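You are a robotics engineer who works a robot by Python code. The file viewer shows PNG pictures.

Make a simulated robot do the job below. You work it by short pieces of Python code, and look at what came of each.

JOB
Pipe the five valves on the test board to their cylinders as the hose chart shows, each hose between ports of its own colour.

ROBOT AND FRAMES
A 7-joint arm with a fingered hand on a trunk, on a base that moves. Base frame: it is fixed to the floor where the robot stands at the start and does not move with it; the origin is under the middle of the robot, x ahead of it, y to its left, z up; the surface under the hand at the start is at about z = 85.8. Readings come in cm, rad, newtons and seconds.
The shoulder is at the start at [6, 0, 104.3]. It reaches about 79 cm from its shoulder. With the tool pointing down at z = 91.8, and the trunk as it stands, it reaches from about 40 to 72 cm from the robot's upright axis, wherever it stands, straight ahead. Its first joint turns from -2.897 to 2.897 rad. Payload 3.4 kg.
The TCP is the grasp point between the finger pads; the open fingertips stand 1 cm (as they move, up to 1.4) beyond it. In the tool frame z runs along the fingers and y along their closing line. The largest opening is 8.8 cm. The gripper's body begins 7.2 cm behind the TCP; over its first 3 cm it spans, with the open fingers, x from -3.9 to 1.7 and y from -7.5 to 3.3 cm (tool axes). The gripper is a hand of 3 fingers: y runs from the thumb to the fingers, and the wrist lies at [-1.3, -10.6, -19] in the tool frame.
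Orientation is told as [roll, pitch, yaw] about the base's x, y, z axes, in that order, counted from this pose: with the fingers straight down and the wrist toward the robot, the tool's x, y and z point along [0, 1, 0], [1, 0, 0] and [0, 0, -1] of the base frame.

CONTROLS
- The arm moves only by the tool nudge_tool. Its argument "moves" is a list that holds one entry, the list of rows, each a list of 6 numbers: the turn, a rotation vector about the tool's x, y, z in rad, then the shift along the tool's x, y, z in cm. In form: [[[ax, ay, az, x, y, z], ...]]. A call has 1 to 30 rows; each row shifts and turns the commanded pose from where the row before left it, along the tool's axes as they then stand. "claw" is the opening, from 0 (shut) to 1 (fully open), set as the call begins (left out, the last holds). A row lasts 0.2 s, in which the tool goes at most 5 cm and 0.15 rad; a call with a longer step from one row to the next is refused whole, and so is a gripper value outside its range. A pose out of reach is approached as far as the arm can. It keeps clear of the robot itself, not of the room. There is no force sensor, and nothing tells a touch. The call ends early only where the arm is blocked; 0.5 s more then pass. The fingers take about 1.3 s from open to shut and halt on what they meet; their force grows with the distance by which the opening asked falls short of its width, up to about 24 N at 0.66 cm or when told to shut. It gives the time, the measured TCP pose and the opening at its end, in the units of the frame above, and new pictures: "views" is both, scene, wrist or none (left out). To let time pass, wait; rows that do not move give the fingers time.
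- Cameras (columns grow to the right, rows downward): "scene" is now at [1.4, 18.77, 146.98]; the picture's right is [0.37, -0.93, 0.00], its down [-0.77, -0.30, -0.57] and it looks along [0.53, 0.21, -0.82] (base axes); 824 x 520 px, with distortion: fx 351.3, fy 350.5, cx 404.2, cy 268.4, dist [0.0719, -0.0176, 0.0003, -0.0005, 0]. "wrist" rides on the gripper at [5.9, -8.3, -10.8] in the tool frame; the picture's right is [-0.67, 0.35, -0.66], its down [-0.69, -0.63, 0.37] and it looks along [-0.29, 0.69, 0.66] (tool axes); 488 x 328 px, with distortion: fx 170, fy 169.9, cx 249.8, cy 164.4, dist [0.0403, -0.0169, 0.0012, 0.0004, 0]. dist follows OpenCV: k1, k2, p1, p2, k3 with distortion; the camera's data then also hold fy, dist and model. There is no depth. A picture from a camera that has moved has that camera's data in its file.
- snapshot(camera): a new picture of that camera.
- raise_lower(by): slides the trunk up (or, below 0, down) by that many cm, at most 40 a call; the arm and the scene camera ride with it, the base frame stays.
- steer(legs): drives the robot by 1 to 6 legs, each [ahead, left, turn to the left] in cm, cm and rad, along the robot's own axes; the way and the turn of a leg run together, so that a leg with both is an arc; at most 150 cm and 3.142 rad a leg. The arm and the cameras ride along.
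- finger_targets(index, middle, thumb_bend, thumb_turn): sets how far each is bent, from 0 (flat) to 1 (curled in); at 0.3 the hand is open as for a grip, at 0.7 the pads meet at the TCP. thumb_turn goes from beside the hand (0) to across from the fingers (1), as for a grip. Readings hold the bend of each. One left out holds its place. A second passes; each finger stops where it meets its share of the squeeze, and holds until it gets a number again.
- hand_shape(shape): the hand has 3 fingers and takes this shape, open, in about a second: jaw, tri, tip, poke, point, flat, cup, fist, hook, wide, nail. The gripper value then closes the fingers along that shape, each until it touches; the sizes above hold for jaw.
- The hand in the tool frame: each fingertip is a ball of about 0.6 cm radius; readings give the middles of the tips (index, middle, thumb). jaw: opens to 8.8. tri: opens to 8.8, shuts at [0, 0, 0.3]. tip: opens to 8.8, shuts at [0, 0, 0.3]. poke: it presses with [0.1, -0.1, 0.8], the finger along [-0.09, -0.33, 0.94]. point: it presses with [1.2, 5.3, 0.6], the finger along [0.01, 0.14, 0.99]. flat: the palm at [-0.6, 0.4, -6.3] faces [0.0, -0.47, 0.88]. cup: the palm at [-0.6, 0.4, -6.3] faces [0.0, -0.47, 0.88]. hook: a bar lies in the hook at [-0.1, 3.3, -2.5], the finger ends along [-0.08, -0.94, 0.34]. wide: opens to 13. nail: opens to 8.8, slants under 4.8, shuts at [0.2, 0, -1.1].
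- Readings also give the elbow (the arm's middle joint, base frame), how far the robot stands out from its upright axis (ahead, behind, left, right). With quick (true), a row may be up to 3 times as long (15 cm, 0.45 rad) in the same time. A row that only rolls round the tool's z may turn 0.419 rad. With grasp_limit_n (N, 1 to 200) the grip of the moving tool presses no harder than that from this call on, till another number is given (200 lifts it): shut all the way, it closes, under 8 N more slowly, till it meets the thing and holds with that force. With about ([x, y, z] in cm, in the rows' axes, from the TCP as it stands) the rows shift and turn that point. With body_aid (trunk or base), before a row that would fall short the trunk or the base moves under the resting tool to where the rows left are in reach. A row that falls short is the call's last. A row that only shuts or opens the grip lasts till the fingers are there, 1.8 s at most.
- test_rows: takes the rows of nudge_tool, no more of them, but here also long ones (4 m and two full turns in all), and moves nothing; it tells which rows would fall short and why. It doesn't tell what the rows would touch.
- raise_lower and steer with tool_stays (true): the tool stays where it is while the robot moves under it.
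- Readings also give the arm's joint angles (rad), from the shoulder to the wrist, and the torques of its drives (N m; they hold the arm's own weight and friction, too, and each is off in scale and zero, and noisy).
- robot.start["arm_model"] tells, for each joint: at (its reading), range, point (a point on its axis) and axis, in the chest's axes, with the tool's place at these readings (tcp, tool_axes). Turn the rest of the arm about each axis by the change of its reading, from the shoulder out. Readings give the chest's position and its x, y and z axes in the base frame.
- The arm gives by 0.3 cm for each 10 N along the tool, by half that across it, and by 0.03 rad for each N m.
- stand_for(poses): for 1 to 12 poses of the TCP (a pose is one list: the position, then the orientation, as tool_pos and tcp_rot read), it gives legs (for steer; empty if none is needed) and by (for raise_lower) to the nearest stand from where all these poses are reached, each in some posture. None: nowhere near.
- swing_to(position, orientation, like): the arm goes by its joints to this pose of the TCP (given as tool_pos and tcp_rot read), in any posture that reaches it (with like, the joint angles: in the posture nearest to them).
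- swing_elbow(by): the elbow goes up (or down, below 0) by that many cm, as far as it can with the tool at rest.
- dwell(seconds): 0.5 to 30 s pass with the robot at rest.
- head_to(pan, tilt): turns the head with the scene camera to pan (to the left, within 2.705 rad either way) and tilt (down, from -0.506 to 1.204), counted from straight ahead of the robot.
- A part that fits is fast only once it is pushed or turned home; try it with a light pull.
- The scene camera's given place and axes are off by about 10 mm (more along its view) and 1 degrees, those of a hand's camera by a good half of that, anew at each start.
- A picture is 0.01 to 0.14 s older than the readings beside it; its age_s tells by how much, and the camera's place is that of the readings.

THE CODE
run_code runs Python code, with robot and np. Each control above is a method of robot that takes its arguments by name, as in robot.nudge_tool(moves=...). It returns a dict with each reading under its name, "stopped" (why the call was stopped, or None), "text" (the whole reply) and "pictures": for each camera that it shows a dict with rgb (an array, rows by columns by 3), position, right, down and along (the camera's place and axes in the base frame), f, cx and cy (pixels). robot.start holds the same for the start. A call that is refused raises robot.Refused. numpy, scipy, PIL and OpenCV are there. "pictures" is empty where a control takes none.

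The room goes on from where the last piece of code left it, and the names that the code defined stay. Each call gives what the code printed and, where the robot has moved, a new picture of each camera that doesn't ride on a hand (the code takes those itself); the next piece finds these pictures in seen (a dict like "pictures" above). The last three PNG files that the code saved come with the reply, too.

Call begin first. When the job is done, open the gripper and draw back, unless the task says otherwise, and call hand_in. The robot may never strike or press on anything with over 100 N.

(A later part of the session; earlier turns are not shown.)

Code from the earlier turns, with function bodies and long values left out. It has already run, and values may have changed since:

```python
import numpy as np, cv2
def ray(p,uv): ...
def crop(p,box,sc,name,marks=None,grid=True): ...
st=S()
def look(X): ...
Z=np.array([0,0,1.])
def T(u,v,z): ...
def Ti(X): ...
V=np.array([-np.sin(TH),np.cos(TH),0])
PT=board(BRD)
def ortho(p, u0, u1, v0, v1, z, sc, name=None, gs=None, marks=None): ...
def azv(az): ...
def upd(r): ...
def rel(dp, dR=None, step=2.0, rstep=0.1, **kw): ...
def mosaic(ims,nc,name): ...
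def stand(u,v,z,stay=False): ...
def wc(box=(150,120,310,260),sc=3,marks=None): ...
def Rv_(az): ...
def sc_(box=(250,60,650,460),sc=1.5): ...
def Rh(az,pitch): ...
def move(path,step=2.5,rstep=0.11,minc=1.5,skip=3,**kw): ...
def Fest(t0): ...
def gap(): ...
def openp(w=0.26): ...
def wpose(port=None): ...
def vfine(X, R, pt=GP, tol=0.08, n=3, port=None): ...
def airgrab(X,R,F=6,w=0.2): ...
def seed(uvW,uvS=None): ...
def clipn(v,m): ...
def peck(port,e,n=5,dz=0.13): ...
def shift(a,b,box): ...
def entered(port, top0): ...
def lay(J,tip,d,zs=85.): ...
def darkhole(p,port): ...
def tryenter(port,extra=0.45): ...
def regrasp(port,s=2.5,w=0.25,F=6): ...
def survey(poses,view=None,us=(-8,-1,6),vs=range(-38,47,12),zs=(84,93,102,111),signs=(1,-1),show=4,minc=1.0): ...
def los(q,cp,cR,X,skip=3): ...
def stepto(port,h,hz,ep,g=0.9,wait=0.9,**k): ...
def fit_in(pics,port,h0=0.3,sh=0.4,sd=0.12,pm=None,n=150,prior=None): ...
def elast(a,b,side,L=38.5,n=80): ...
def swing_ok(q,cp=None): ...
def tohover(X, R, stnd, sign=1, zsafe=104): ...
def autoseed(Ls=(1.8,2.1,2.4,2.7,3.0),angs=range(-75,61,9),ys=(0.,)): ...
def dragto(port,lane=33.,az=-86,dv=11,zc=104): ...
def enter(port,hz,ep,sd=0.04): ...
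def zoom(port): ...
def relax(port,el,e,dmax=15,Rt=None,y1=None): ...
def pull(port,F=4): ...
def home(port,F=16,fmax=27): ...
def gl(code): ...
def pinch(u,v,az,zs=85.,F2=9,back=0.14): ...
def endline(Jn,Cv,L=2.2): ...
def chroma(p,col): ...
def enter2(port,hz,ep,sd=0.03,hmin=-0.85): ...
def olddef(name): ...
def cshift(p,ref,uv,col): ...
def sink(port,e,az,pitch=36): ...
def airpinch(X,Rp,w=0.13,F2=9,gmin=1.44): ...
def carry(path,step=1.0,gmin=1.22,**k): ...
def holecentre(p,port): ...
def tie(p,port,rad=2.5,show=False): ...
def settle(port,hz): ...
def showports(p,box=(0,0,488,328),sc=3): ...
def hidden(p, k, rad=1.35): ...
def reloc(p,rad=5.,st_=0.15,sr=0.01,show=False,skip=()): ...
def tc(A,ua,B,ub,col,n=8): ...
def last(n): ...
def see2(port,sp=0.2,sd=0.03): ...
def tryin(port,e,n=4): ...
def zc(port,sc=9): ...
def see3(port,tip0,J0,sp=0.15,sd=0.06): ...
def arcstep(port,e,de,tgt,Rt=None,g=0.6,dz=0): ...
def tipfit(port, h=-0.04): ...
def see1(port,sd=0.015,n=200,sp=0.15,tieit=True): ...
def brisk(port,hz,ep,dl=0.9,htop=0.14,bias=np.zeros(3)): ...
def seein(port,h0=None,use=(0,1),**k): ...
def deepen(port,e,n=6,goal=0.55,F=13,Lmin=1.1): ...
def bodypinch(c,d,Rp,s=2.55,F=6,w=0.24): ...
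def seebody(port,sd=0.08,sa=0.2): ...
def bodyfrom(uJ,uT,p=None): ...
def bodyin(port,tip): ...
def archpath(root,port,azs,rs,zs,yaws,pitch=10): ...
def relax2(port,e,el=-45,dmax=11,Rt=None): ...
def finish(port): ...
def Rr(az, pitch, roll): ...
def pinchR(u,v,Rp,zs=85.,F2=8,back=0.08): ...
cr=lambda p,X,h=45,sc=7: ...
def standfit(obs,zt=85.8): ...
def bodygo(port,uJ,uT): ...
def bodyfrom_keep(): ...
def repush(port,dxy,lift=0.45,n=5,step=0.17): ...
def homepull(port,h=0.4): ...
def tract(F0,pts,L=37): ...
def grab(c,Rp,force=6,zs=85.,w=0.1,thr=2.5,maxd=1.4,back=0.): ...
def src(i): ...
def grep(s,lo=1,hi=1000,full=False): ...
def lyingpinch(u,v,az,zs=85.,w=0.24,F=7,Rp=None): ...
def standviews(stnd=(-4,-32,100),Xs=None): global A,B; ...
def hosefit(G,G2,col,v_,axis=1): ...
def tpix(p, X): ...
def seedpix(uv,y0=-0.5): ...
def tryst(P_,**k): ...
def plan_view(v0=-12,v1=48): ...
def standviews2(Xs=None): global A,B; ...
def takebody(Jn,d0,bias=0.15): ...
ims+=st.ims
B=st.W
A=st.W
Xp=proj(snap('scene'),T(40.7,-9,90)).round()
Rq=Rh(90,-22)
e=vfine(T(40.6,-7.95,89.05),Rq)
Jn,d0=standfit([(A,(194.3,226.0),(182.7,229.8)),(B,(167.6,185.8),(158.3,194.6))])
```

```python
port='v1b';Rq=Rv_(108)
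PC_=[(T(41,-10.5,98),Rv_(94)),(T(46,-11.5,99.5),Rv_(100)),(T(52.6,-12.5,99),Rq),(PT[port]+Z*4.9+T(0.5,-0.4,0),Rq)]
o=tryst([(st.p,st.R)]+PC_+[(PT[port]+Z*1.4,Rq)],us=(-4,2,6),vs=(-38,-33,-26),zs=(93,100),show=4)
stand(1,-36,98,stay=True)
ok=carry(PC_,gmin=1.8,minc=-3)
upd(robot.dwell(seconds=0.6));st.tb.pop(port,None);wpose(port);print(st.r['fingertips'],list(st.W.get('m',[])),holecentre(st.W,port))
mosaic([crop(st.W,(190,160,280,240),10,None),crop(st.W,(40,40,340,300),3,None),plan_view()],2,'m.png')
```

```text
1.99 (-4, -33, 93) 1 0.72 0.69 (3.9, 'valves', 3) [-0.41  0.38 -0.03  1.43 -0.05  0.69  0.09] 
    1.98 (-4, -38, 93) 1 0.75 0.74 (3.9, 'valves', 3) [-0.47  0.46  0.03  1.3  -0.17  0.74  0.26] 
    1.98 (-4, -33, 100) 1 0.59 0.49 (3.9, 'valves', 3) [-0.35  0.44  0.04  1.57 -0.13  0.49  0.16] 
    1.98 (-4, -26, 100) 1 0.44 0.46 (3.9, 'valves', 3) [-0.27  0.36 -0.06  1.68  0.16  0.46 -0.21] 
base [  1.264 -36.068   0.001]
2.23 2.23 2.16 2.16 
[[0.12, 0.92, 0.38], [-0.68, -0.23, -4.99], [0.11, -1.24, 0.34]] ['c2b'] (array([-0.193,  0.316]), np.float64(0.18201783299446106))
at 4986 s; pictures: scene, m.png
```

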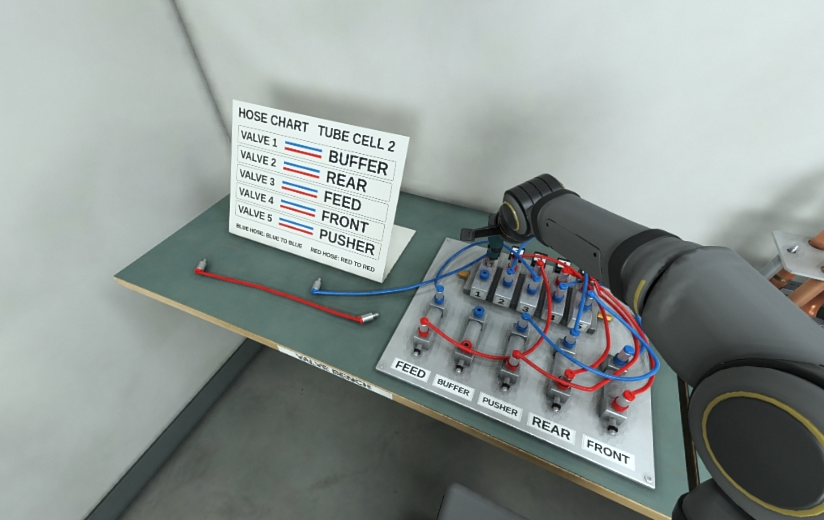

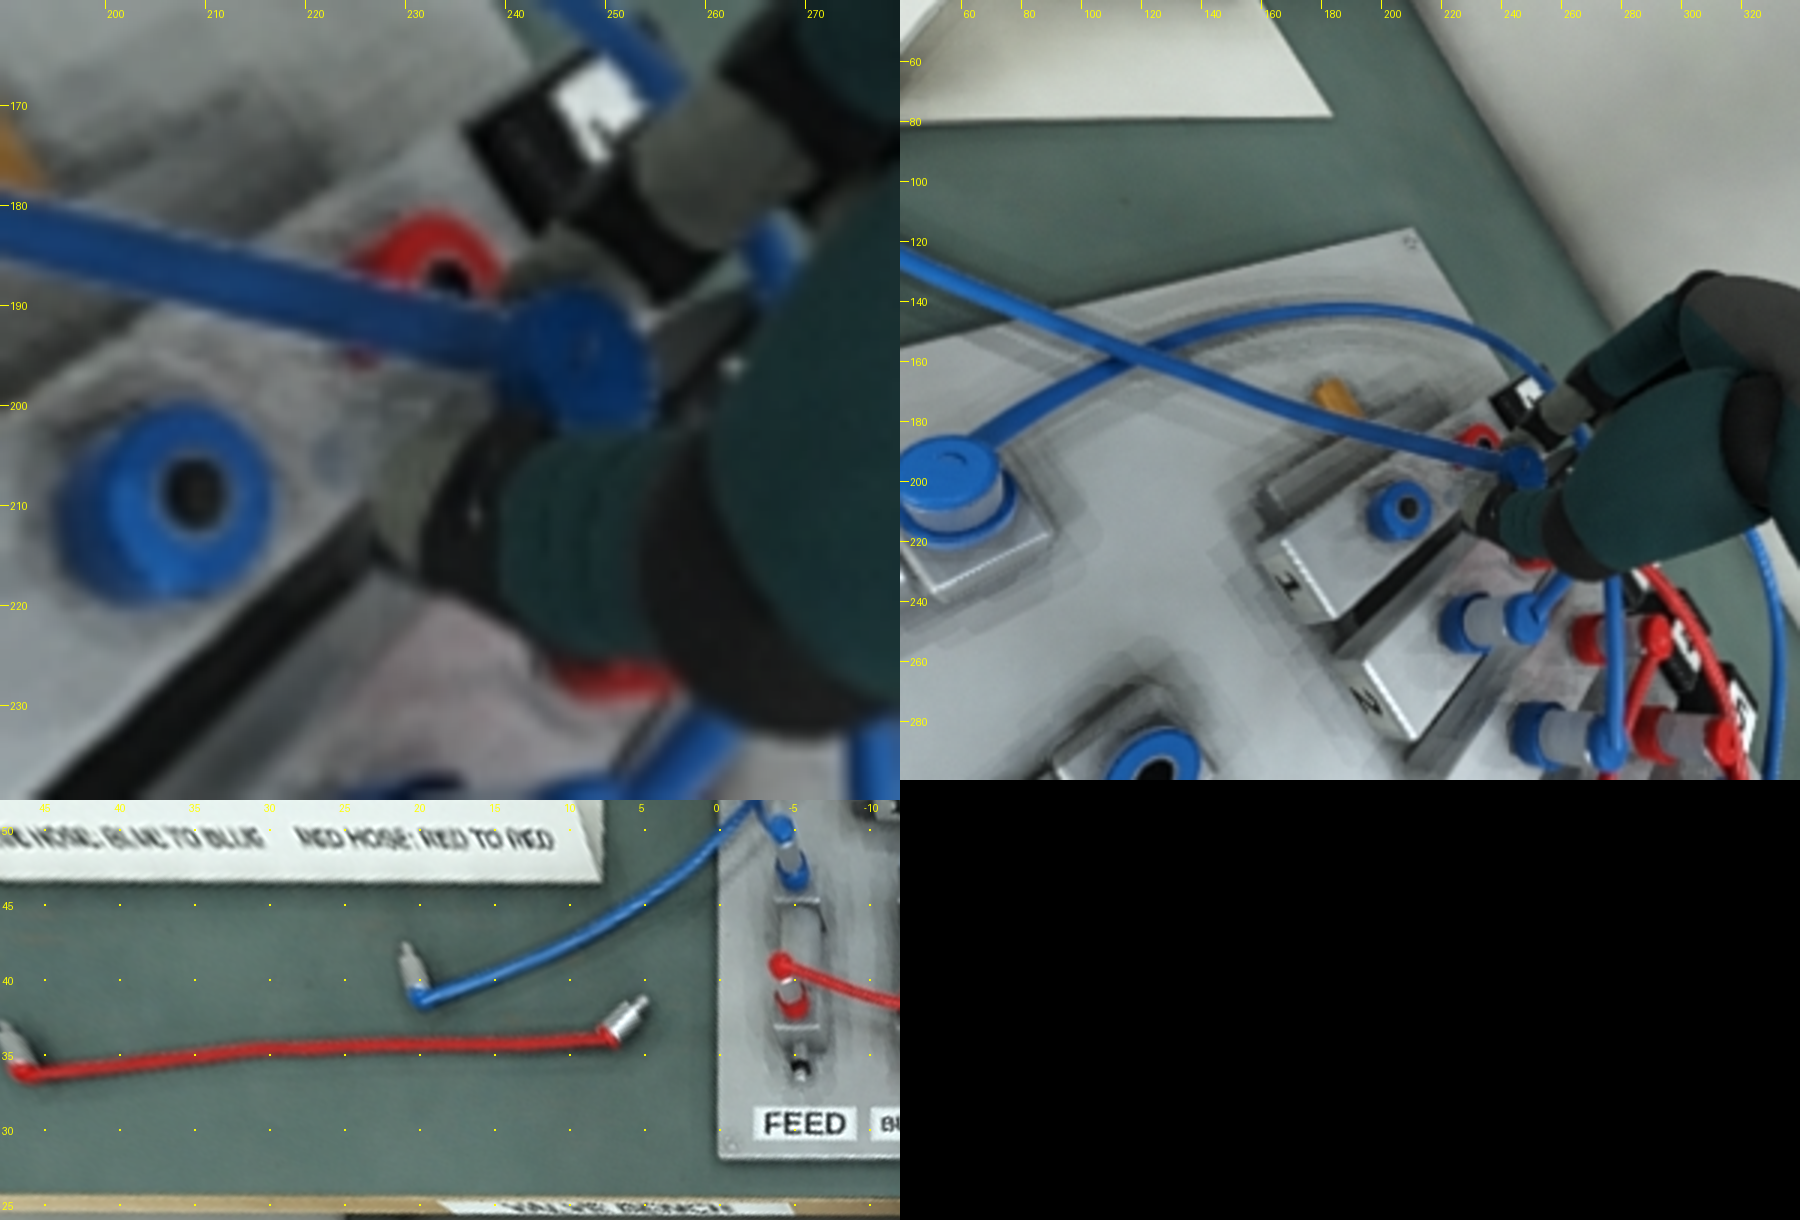

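```python
from PIL import ImageOps
c,s=holecentre(st.W,port);print(c,s);st.tb[port]=c;wpose(port)
def enh(im): return ImageOps.autocontrast(im.convert('RGB'),cutoff=1)
a=enh(crop(st.W,(205,180,260,225),16,None))
uv=np.array([223.5,205.5]);o_,r_=ray(st.W,uv);Xh=o_+r_*(PT[port][2]-o_[2])/r_[2];dxy=(PT[port]-Xh)*[1,1,0];print(Ti(dxy))
rel(dxy*0.75,step=0.3);upd(robot.dwell(seconds=0.5));wpose(port);b=enh(crop(st.W,(205,180,260,225),16,None));mosaic([a,b],2,'m.png')
```

```text
[-0.193  0.316] 0.18201783299446106
[-1.637  0.684  0.   ]
at 4988 s; pictures: scene, m.png
```

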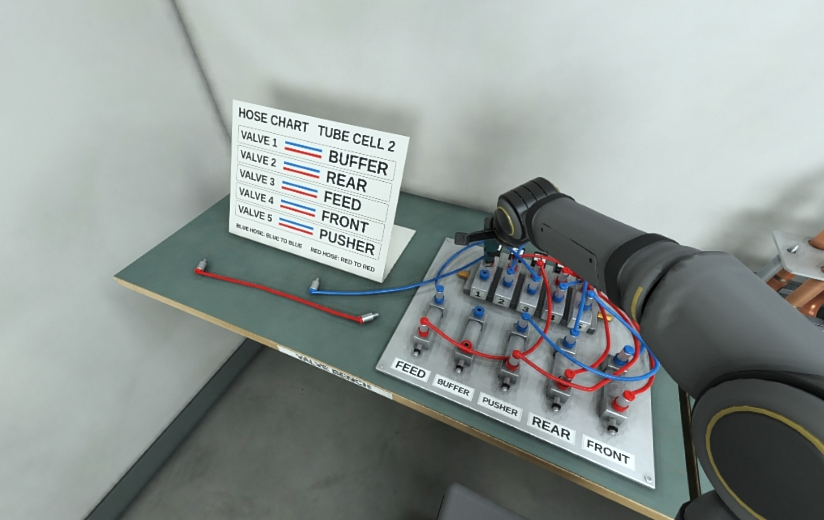

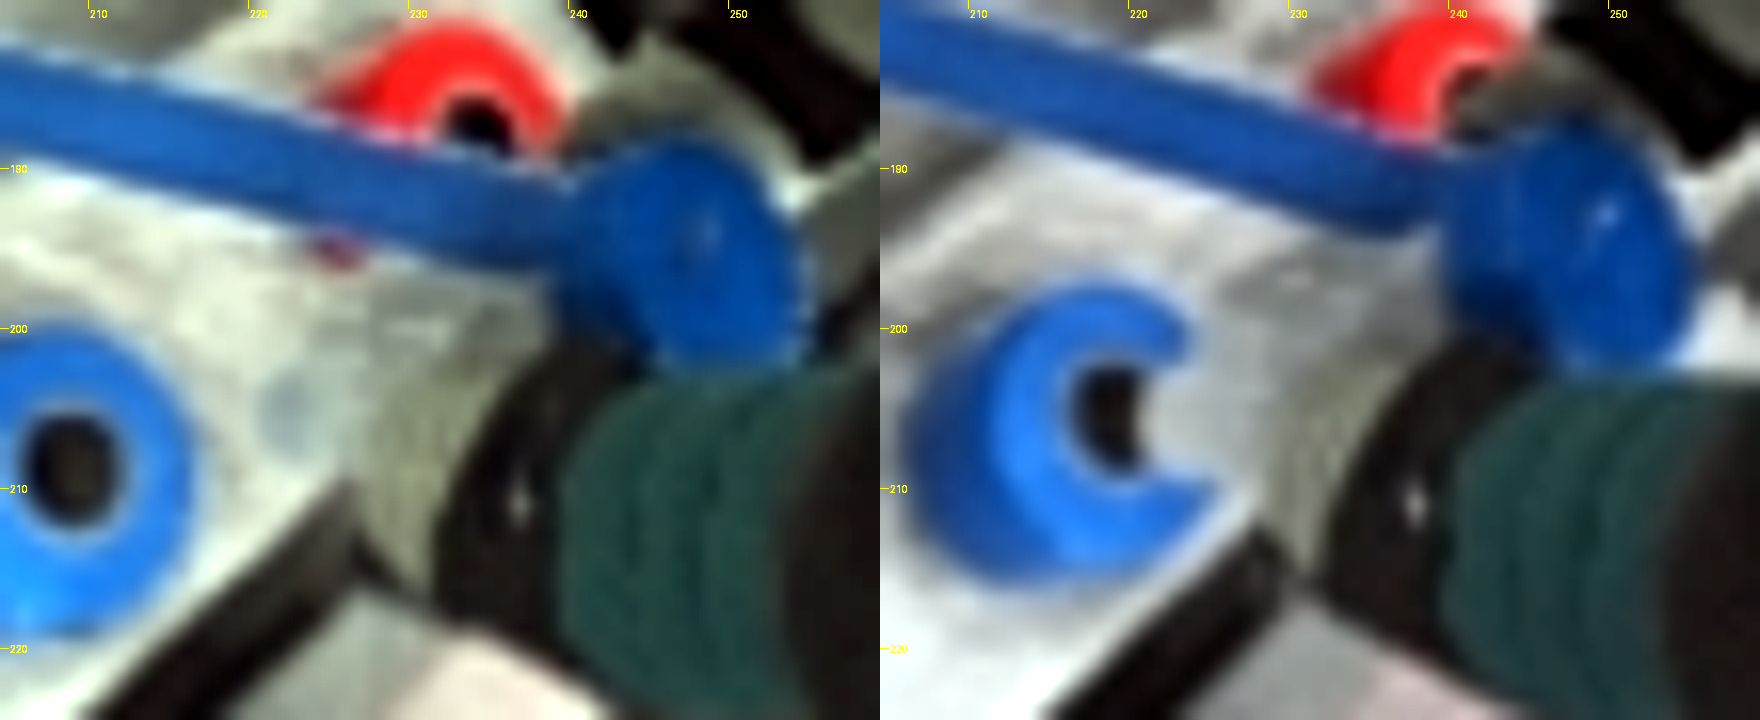

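```python
bodygo(port,(248.9,195.0),(223.9,205.7))
```

```text
tip [-0.66  0.03  1.7 ] d [ 0.   -0.02 -1.  ] x [ 0.01 -0.02  0.01  0.    2.64] res [-0. -0. -0. -0.]
[-0.8   0.08  1.67] [-0.04  0.01 -1.  ] 5.3
[ 0.03  0.08 -0.03] [ 0.2  0.1 -0.8] 2.14
[-0.03  0.1  -0.14] [ 1.9  0.9 -1.6] 2.14
[ 0.    0.07 -0.27] [0.2 0.2 2. ] 2.14
[ 0.    0.07 -0.4 ] [0.6 0.4 3.9] 2.14
at 4996 s; pictures: scene, m.png
```

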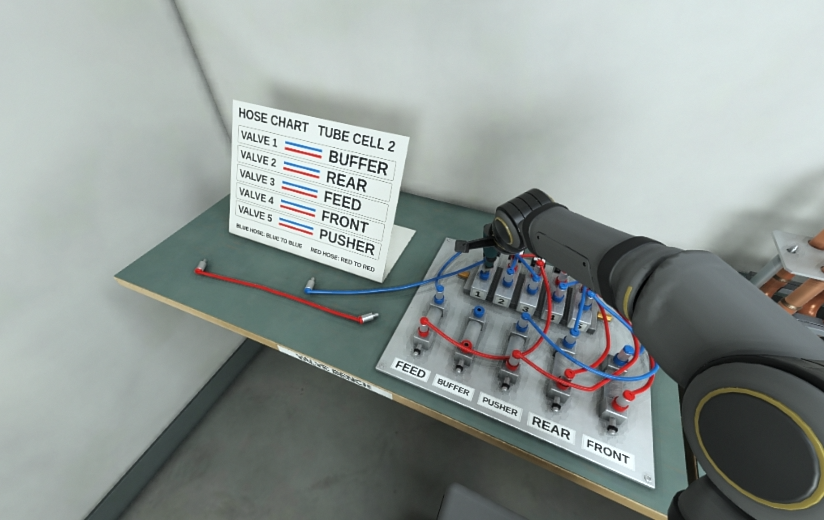

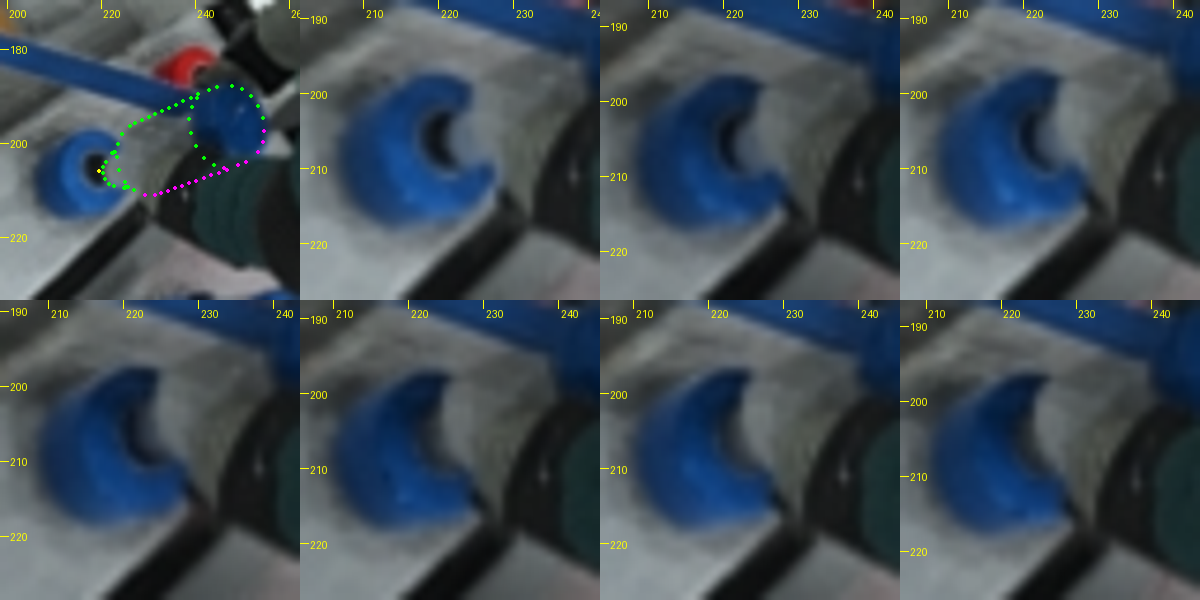

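```python
st.held=False; e=seein(port,0.38,sh=0.2,sd=0.06); mosaic(st.ims+[enh(zc(port,7.5))],2,'m.png'); print(Ti(e))
```

```text
depth 0.29 top off [ 0.12 -0.04] tool top [-0.09 -0.08 -1.  ] pinch-J [ 0.04  0.17 -1.3 ] gap 2.14 sc 110 dark 0.00
[ 0.121 -0.04   0.   ]
at 4996 s; pictures: m.png
```

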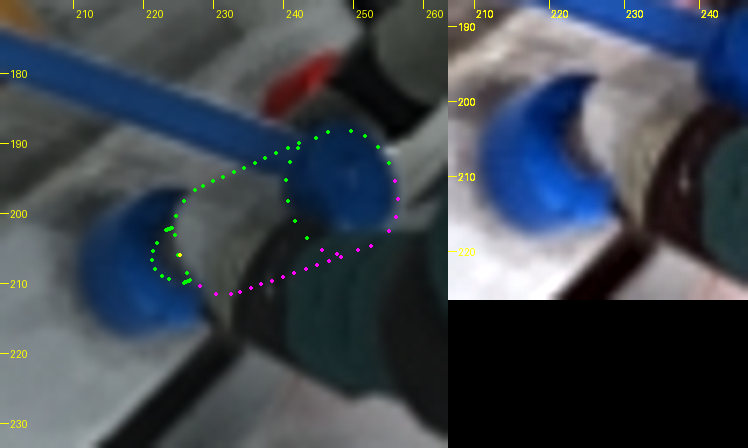

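```python
ims[:]=[]
for k in range(3):
    rel(-clipn(e,0.15)*0.6-Z*0.12,step=0.1);f=Fest(st.t0);print(Ti(f).round(1),end=' ');e=seein(port,st.h+0.05,sh=0.2,sd=0.06);ims+=st.ims
    if st.h>0.45 or f[2]>10: break
if st.h>0.38: homepull(port,st.h)
else: mosaic(ims,3,'m.png')
```

```text
[1.3 0.7 3.9] weak tie 4.4 depth 0.54 top off [ 0.19 -0.1 ] tool top [-0.16  0.02 -0.88] pinch-J [-0.09  0.21 -1.18] gap 2.14 sc 110 dark 0.03
weak tie 4.4 weak tie 4.3 weak tie 4.3 weak tie 4.2 weak tie 3.9 weak tie 3.9 weak tie 3.2 weak tie 3.1 weak tie 3.1 weak tie 2.9 [(0.11, 3), (0.17, 5), (0.27, 7), (0.34, 11), (0.49, 13), (0.8, 8), (0.85, 13), (0.9, 16), (1.19, 17)] [[0.12, 0.86, 0.41], [-0.68, -0.23, -4.99], [-0.02, -1.14, 0.19]]
weak tie 2.5 weak tie 3.3 pull [-5.6, -4.6, -6.2] gap 2.23
weak tie 4.3 depth 1.27 top off [ 0.02 -0.09] tool top [0.1  0.04 1.16] pinch-J [-0.01 -0.06  0.86] gap 3.60 sc 197 dark 0.00
v1b True 17
at 5018 s; pictures: scene, m.png
```

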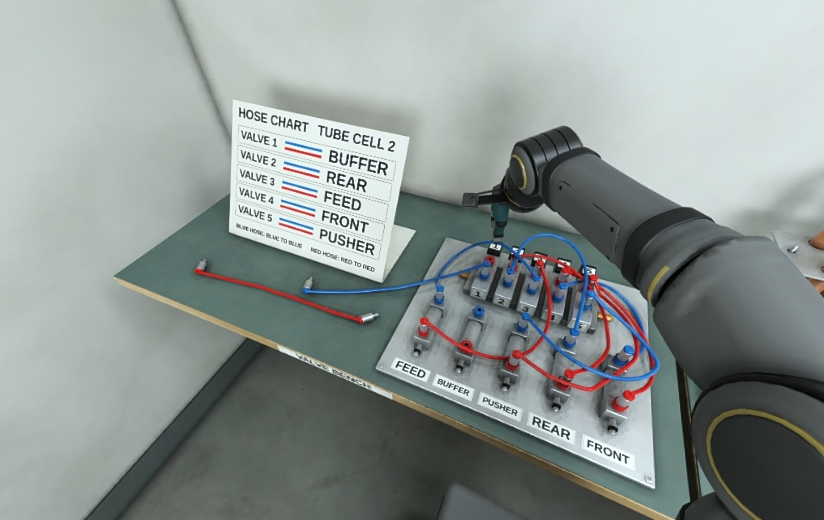

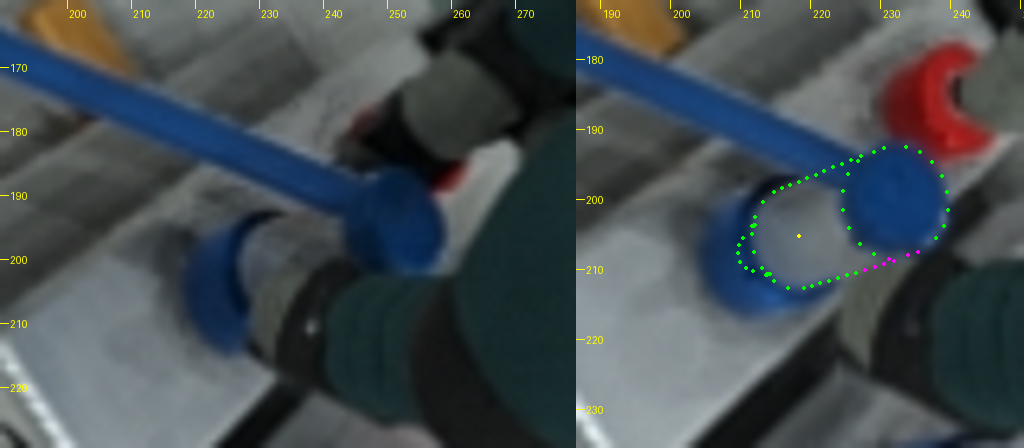

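```python
port='c2b';az=78
PC2=[(T(39.5,17,94),Rv_(112)),(T(41,13,106),Rh(112,8)),(T(44,4,119),Rh(108,10)),(T(47.5,-6,125),Rh(100,10)),(T(48,-14,125),Rh(95,10)),(T(46,-18.5,118),Rh(90,12)),(T(44,-18.5,108),Rh(82,14))]
fin=[(PT[port]-azv(az)*2.5+Z*7,Rh(az,14)),(PT[port]-azv(az)*1.2+Z*1.5,Rh(az,14))]
o=tryst([(T(38.7,18.9,86),Rv_(112))]+PC2[:3],us=(-8,-3,2),vs=(-30,-22,-14),zs=(99,106),show=4)
o=survey(PC2[2:]+fin,us=(-8,-3,2),vs=(-38,-30,-22,-14),zs=(99,106,111),signs=(1,),minc=-1.5,show=5,view=PT[port]+Z*2)
move([(st.p+Z*3,st.R),(T(44,0,104),Rv_(108))],minc=0.5);stand(-3,-22,102,stay=True)
move([(T(40,11,95),Rv_(108)),(T(40.5,12,92.5),Rv_(108))],minc=-1);upd(robot.dwell(seconds=0.5));wpose();B=st.W;b=ortho(B,33,45,12,26,85.6,55)
move([(T(38,17,90.5),Rv_(108))],minc=-1);upd(robot.dwell(seconds=0.5));wpose();A=st.W;a=ortho(A,33,45,12,26,85.6,55)
mosaic([a,b],2,'m.png');print(list(A.get('m',[])),list(B.get('m',[])))
```

```text
1.97 (2, -22, 99) 1 0.62 0.54 (np.float64(3.7044127025186526), 'self') [-0.73  0.15  0.05  1.08 -0.42  1.38  0.37] 
    1.95 (-3, -22, 99) 1 0.48 0.52 (4.0, 'table', 3) [-0.62  0.34  0.11  0.83 -0.41  1.42  0.28] 
    1.93 (2, -30, 106) 1 0.72 0.59 (4.0, 'table', 3) [-0.81  0.31  0.15  1.11 -0.55  1.29  0.6 ] 
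    1.91 (-3, -30, 106) 1 0.51 0.59 (4.0, 'table', 3) [-0.74  0.48  0.16  0.86 -0.54  1.32  0.49] 
    0.73 (2, -30, 106) 1 0.43 0.76 (3.1, 'valves', 3) [-0.69  0.23 -0.02  2.14 -1.01  0.76  1.55] los -3.5 sin 0.63 dist 70
    0.7 (2, -38, 111) 1 0.5 0.8 (3.1, 'valves', 3) [-0.91  0.53 -0.09  1.91 -0.94  0.8   1.68] los -4.0 sin 0.70 dist 75
    0.66 (2, -30, 111) 1 0.39 0.68 (3.1, 'valves', 3) [-0.72  0.38 -0.06  2.15 -1.14  0.68  1.75] los -3.3 sin 0.63 dist 75
    0.64 (2, -22, 99) 1 0.32 0.75 (3.1, 'valves', 3) [-0.4  -0.07  0.05  2.24 -0.87  0.75  1.17] los -2.5 sin 0.54 dist 65
    0.61 (-3, -30, 106) 1 0.33 0.73 (3.1, 'valves', 3) [-0.67  0.36 -0.09  1.96 -0.95  0.73  1.42] los -2.8 sin 0.63 dist 73
base [ -3.135 -21.233   0.001]
[] []
at 5031 s; pictures: scene, m.png
```

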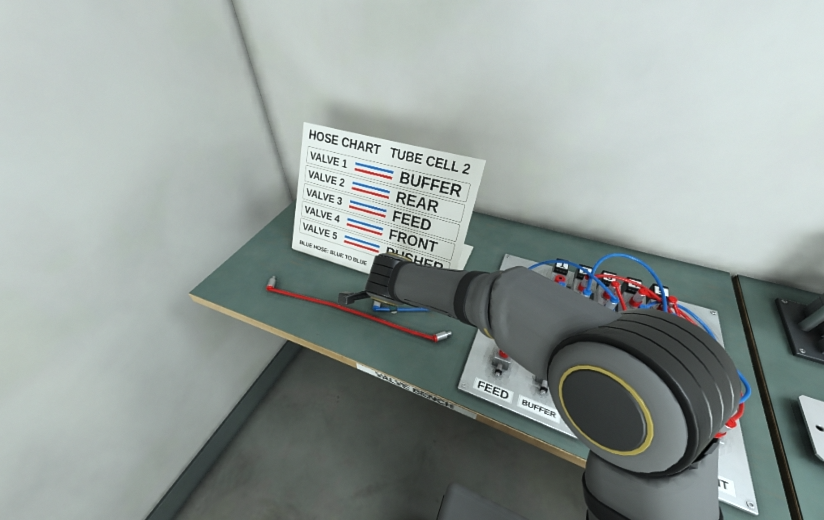

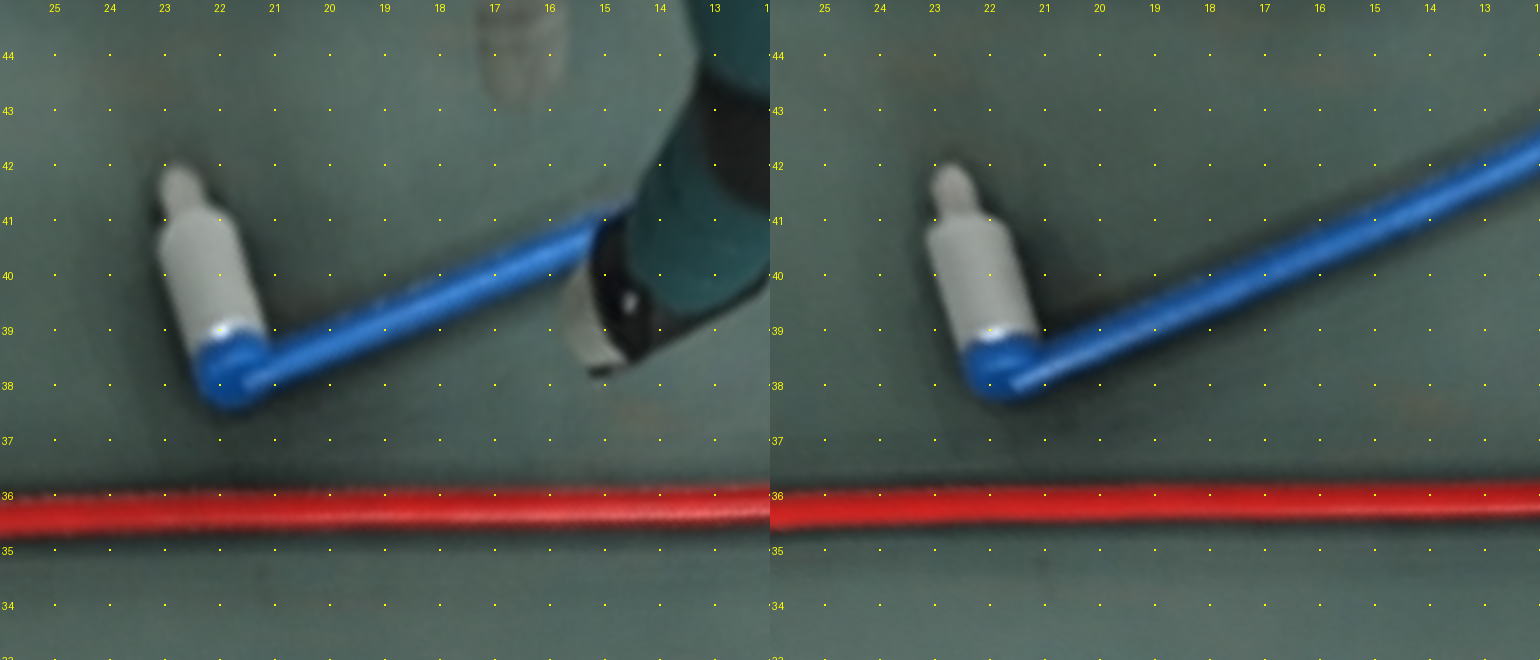

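```python
ok=pinch(38.93,19.55,116,zs=85,back=0.04,F2=7);print(ok,st.r['fingertips'])
```

```text
touch at z 85.66 F 3.3
err [ 0.16 -0.1  -0.06] open 2.04
gap 1.42 [[0.08, 0.69, 0.38], [-0.69, -0.3, -4.62], [-0.02, -0.73, 0.41]]
1.45 1.45 1.38
True [[0.17, 0.62, 0.37], [-0.69, -0.18, -4.91], [0.01, -0.76, 0.43]]
at 5045 s; pictures: scene, m.png
```

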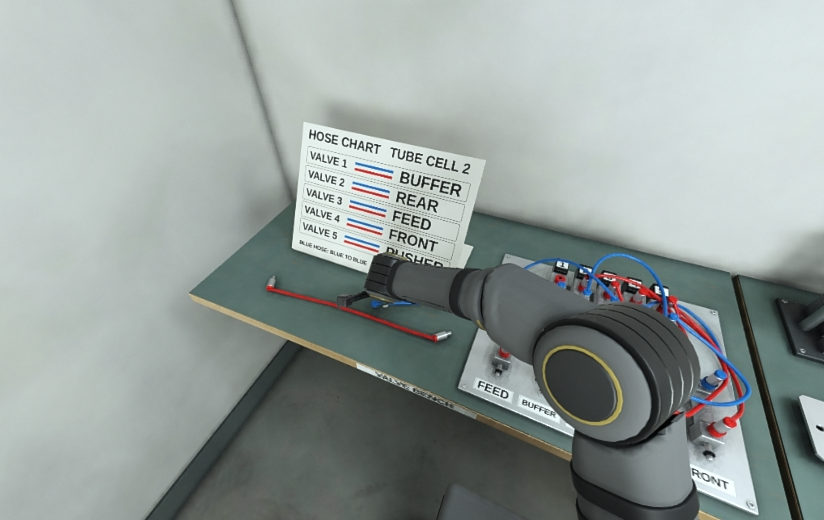

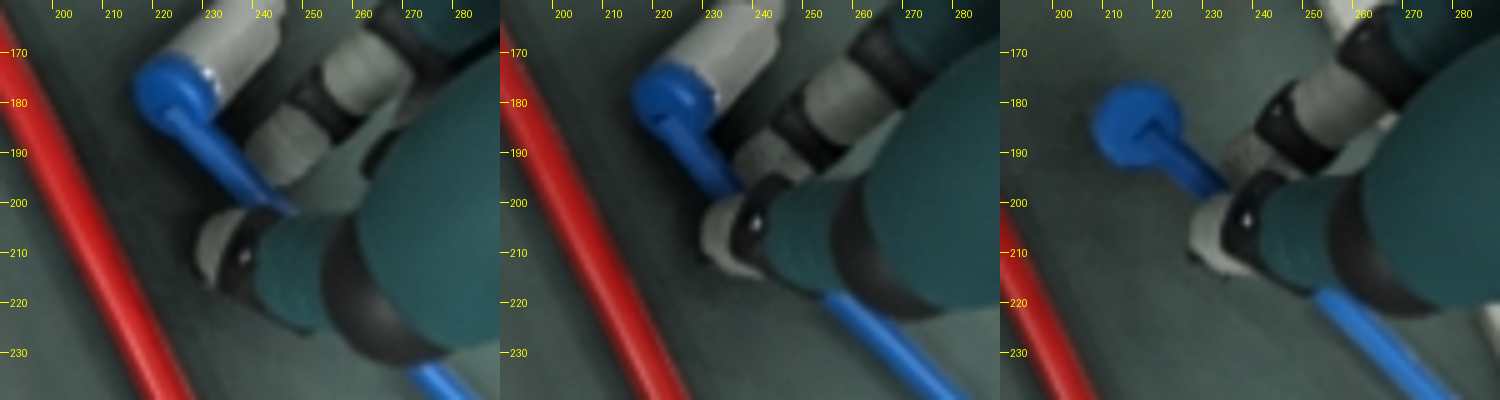

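```python
ims[:]=[]
ok=carry(PC2[:3],step=1.0,minc=0.2,gmin=1.25);upd(robot.dwell(seconds=0.6));ims.append(wc((60,90,400,328),2.4));print(st.r['fingertips'])
if ok:
    stand(1,-31,107,stay=True);look(T(50,-12,102));print(Ti(st.p),gap())
    ok=carry(PC2[3:5],step=0.9,minc=0.2,gmin=1.25);upd(robot.dwell(seconds=0.6));ims.append(wc((0,90,400,328),2.4));ims.append(sc_((280,100,600,430),1.8));print(st.r['fingertips'])
mosaic(ims,2,'m.png')
```

```text
1.30 1.35 1.35 
[[0.28, 0.59, 0.39], [-0.69, -0.18, -4.91], [0.01, -0.76, 0.43]]
base [  1.059 -31.937  -0.003]
[ 44.067   4.15  118.95 ] 1.35
1.35 1.35 
[[0.28, 0.59, 0.39], [-0.69, -0.18, -4.91], [0.01, -0.76, 0.43]]
at 5070 s; pictures: scene, m.png
```

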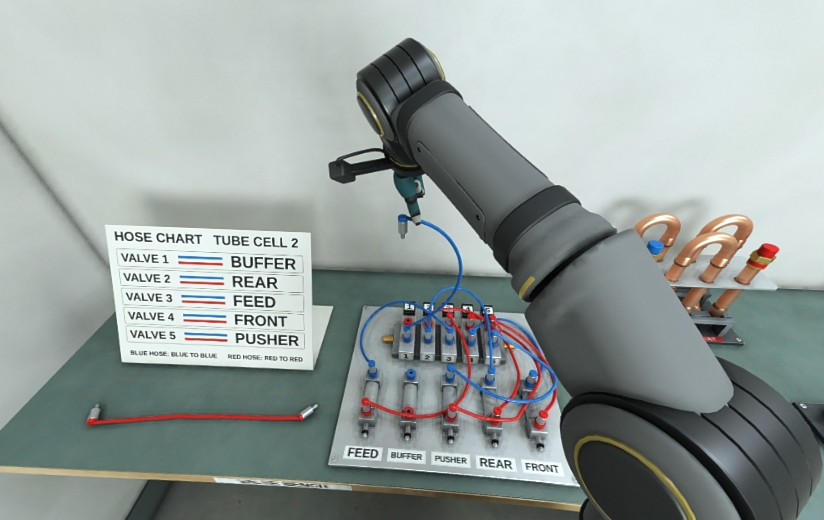

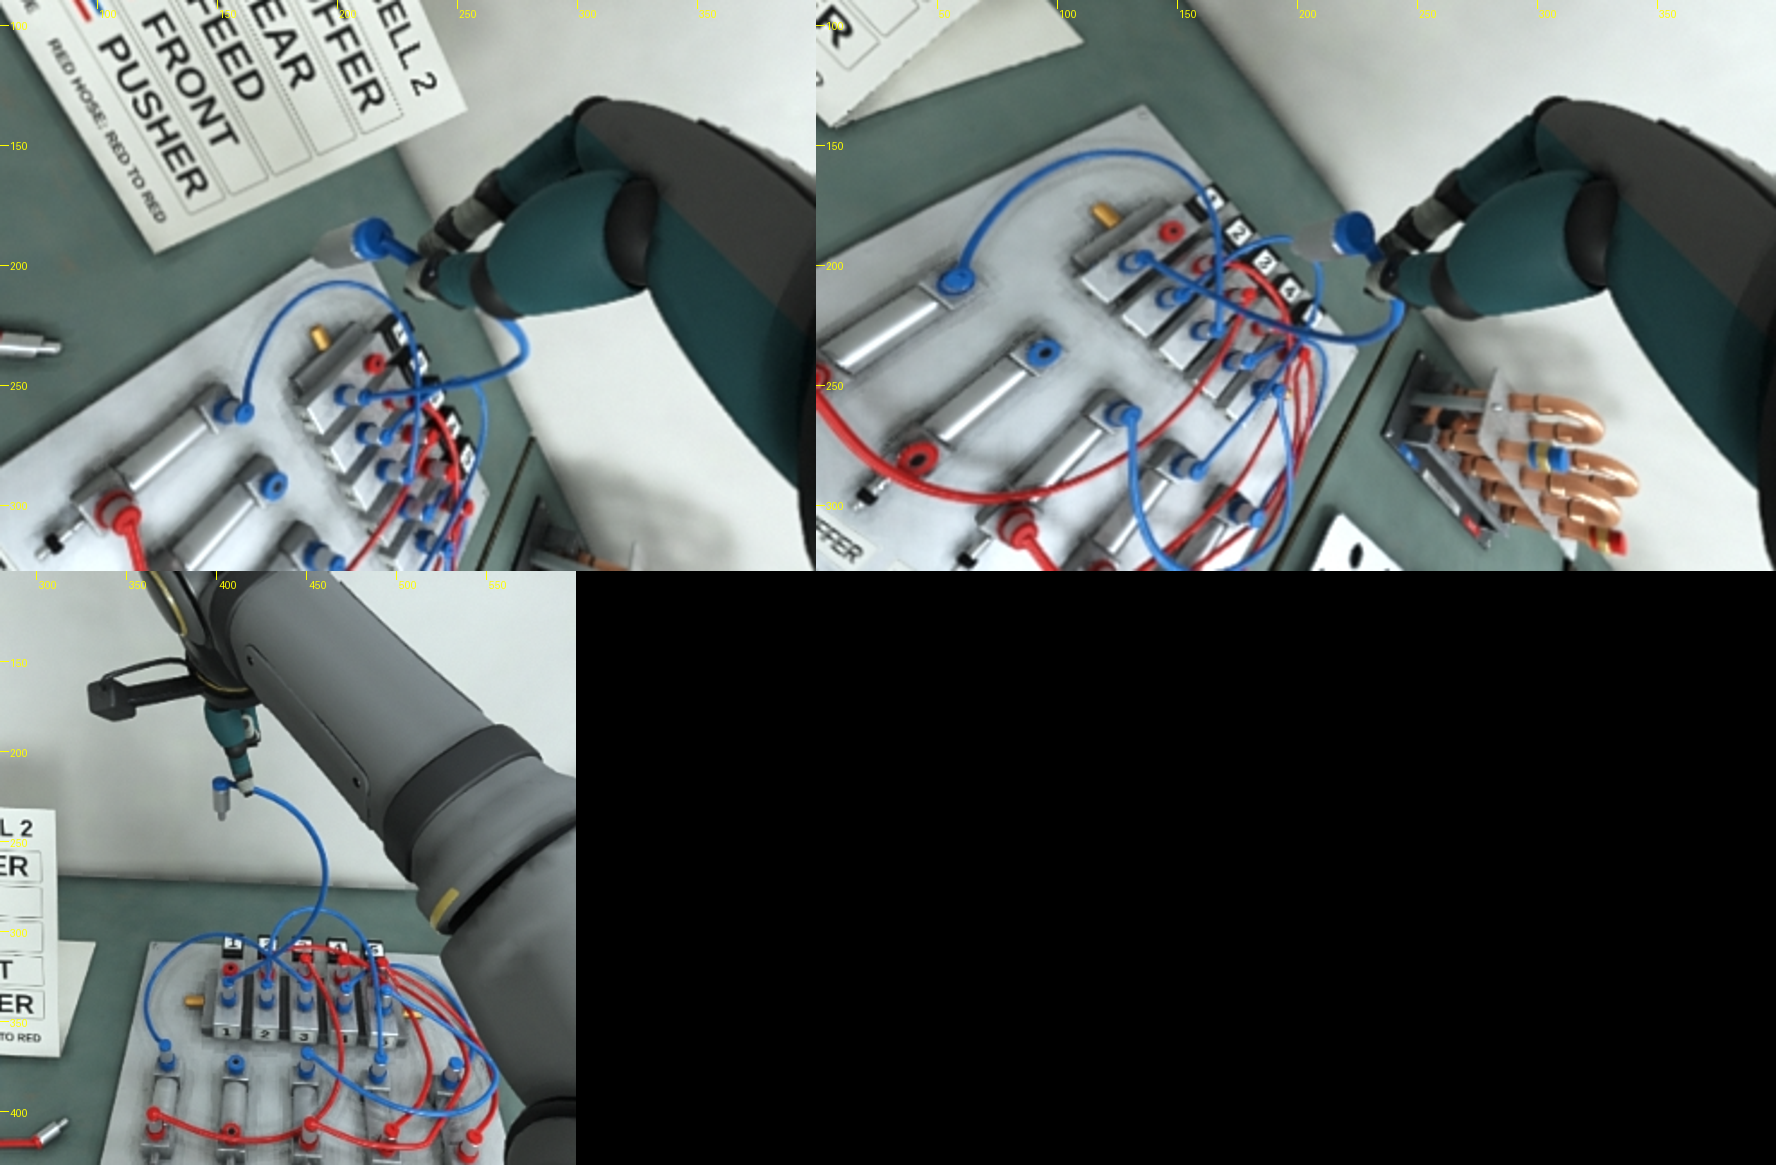

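```python
ims[:]=[]
ok=carry([(T(46,-17,118),Rh(82,12))],step=0.9,minc=0.2,gmin=1.2);upd(robot.dwell(seconds=0.5));ims.append(wc((60,90,400,328),2.4));ims.append(sc_((300,170,600,450),2.0));print(st.r['fingertips'])
if ok:
    ok=carry([(T(44,-17.5,110),Rh(76,14)),(T(43.5,-17,103),Rh(72,14))],step=0.9,minc=0.2,gmin=1.2);upd(robot.dwell(seconds=0.6));ims.append(wc((60,90,400,328),2.4));ims.append(sc_((300,170,600,450),2.0));print(st.r['fingertips'])
mosaic(ims,2,'m.png')
```

```text
1.35 
[[0.28, 0.59, 0.39], [-0.69, -0.18, -4.91], [0.01, -0.76, 0.43]]
1.35 1.35 
[[0.28, 0.59, 0.39], [-0.69, -0.18, -4.91], [0.01, -0.76, 0.43]]
at 5082 s; pictures: scene, m.png
```

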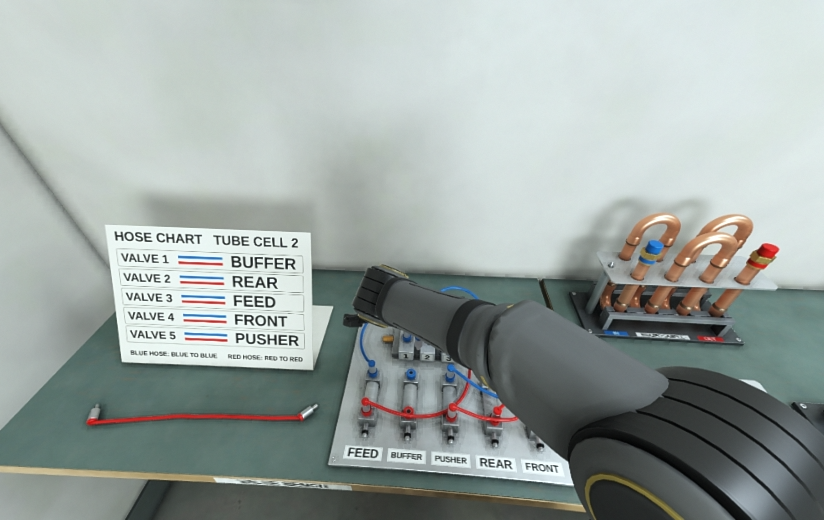

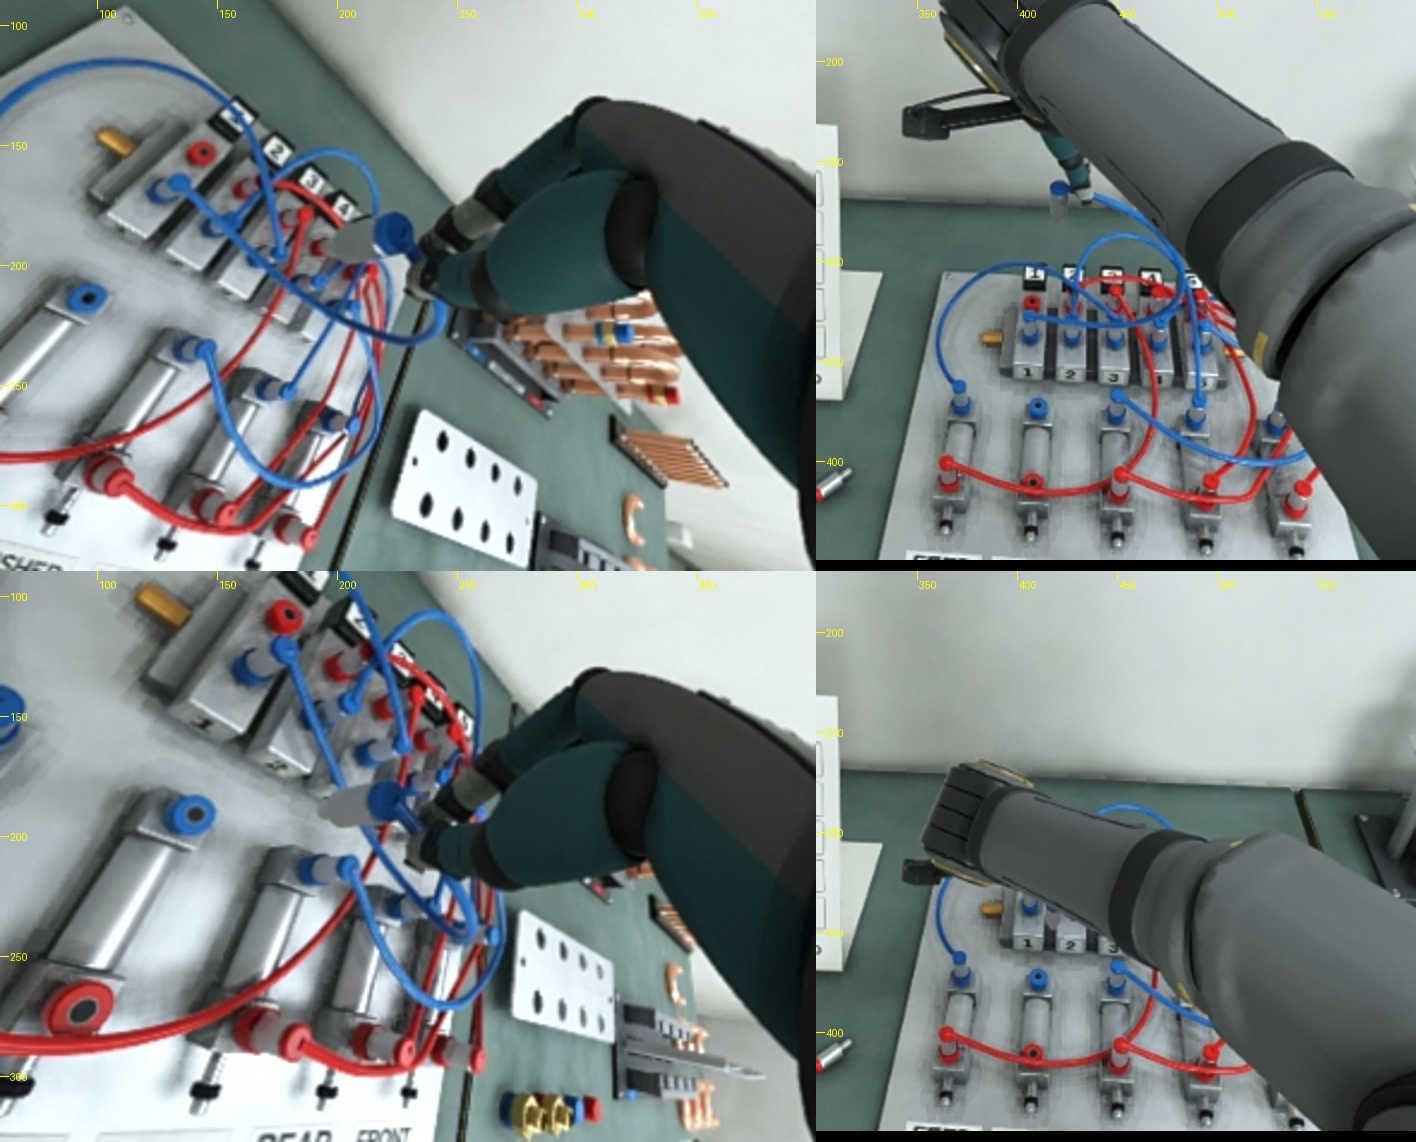

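```python
ims[:]=[];az=74
ok=carry([(PT[port]-azv(az)*2.5-azv(164)*0.0+Z*7.0,Rh(az,14))],step=0.8,minc=0.2,gmin=1.15);upd(robot.dwell(seconds=0.8));ims.append(wc((100,90,400,328),2.4))
st.tb.pop(port,None);st.held=True;st.Lp=None;wpose(port);print(holecentre(st.W,port),list(st.W.get('m',[])),st.r['fingertips'],st.q.round(2));ims.append(crop(st.W,(160,160,250,230),8,None))
mosaic(ims,2,'m.png')
```

```text
1.35 
(array([-0.19 ,  0.011]), np.float64(0.18206414580345154)) ['c2r', 'v1r'] [[0.28, 0.59, 0.39], [-0.69, -0.18, -4.91], [0.01, -0.76, 0.43]] [-0.13  0.2   0.59  2.04 -0.99  0.98  1.49]
at 5087 s; pictures: scene, m.png
```

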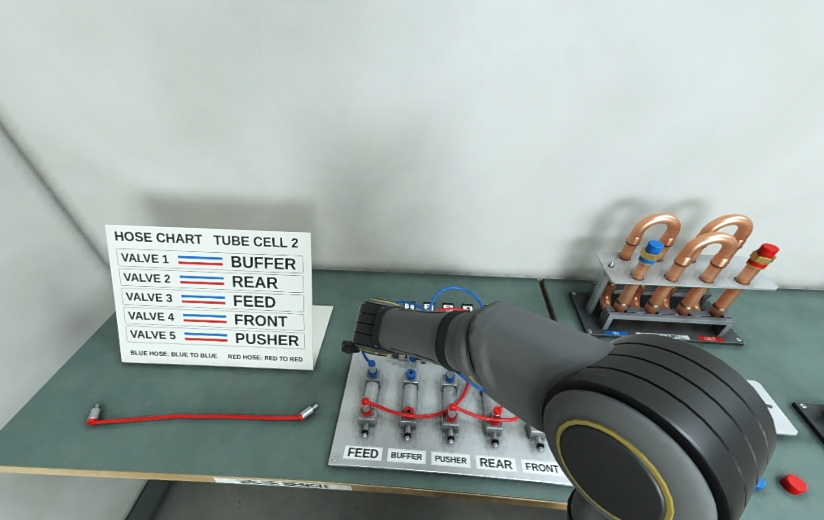

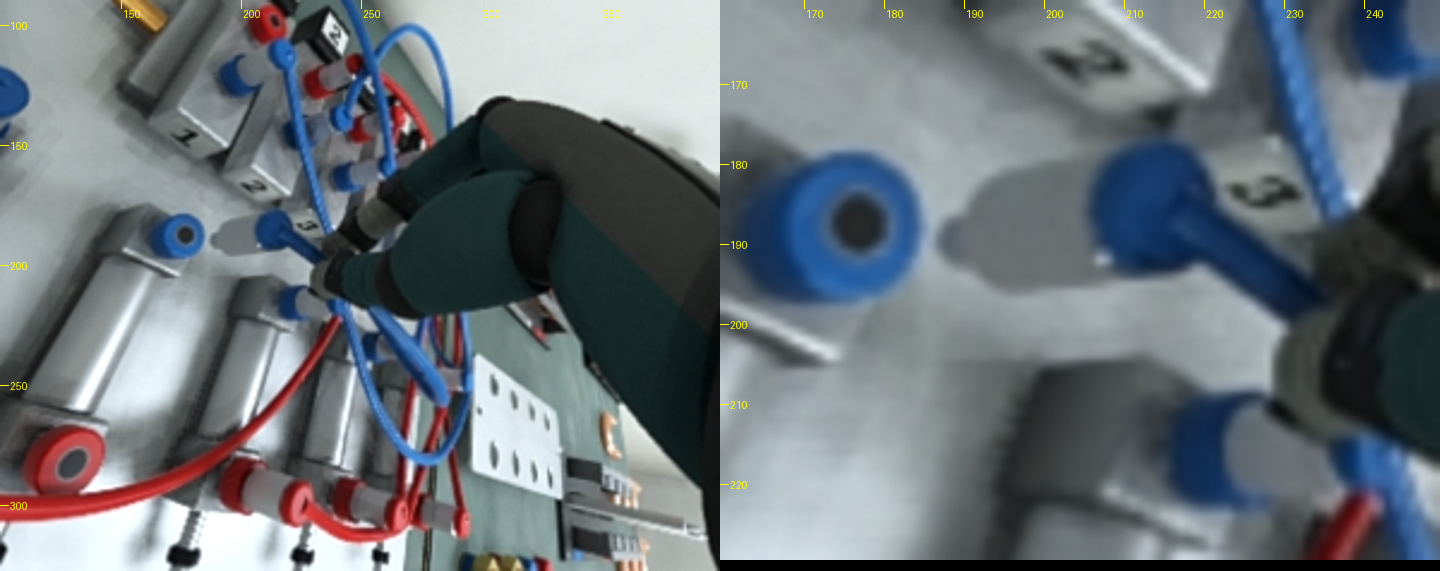

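```python
ims[:]=[];wpose(port);c,s=holecentre(st.W,port);print(c,s);st.tb[port]=c;wpose(port);seedpix((215.5,184.6),-0.1);hz,ep=see1(port,sd=0.03,sp=0.3);ims+=st.ims
ft=np.array(st.r['fingertips']);print('L',np.linalg.norm(st.top-(ft[0]+ft[2])/2))
hz,ep=stepto(port,1.8,hz,ep,g=1.0,wait=1.0,sd=0.03);print('L',np.linalg.norm(st.top-(ft[0]+ft[2])/2));ims.append(sc_((385,345,440,395),8))
mosaic(ims,3,'m.png')
```

```text
[-0.118  0.014] 0.1820899248123169
seed [ 2.32 -0.1   1.12]
h 1.50 plane err [ 0.36 -1.31] d [-0.01  0.03] sc 6.0 top [ 2.23 -0.1   1.09] yfree -0.02
L 2.19455967287818
h 1.82 plane err [-0.04  0.1 ] d [-0.03  0.04] sc 5.8 top [ 2.23 -0.1   0.98] yfree -0.11
L 2.1660516559316654
at 5091 s; pictures: scene, m.png
```

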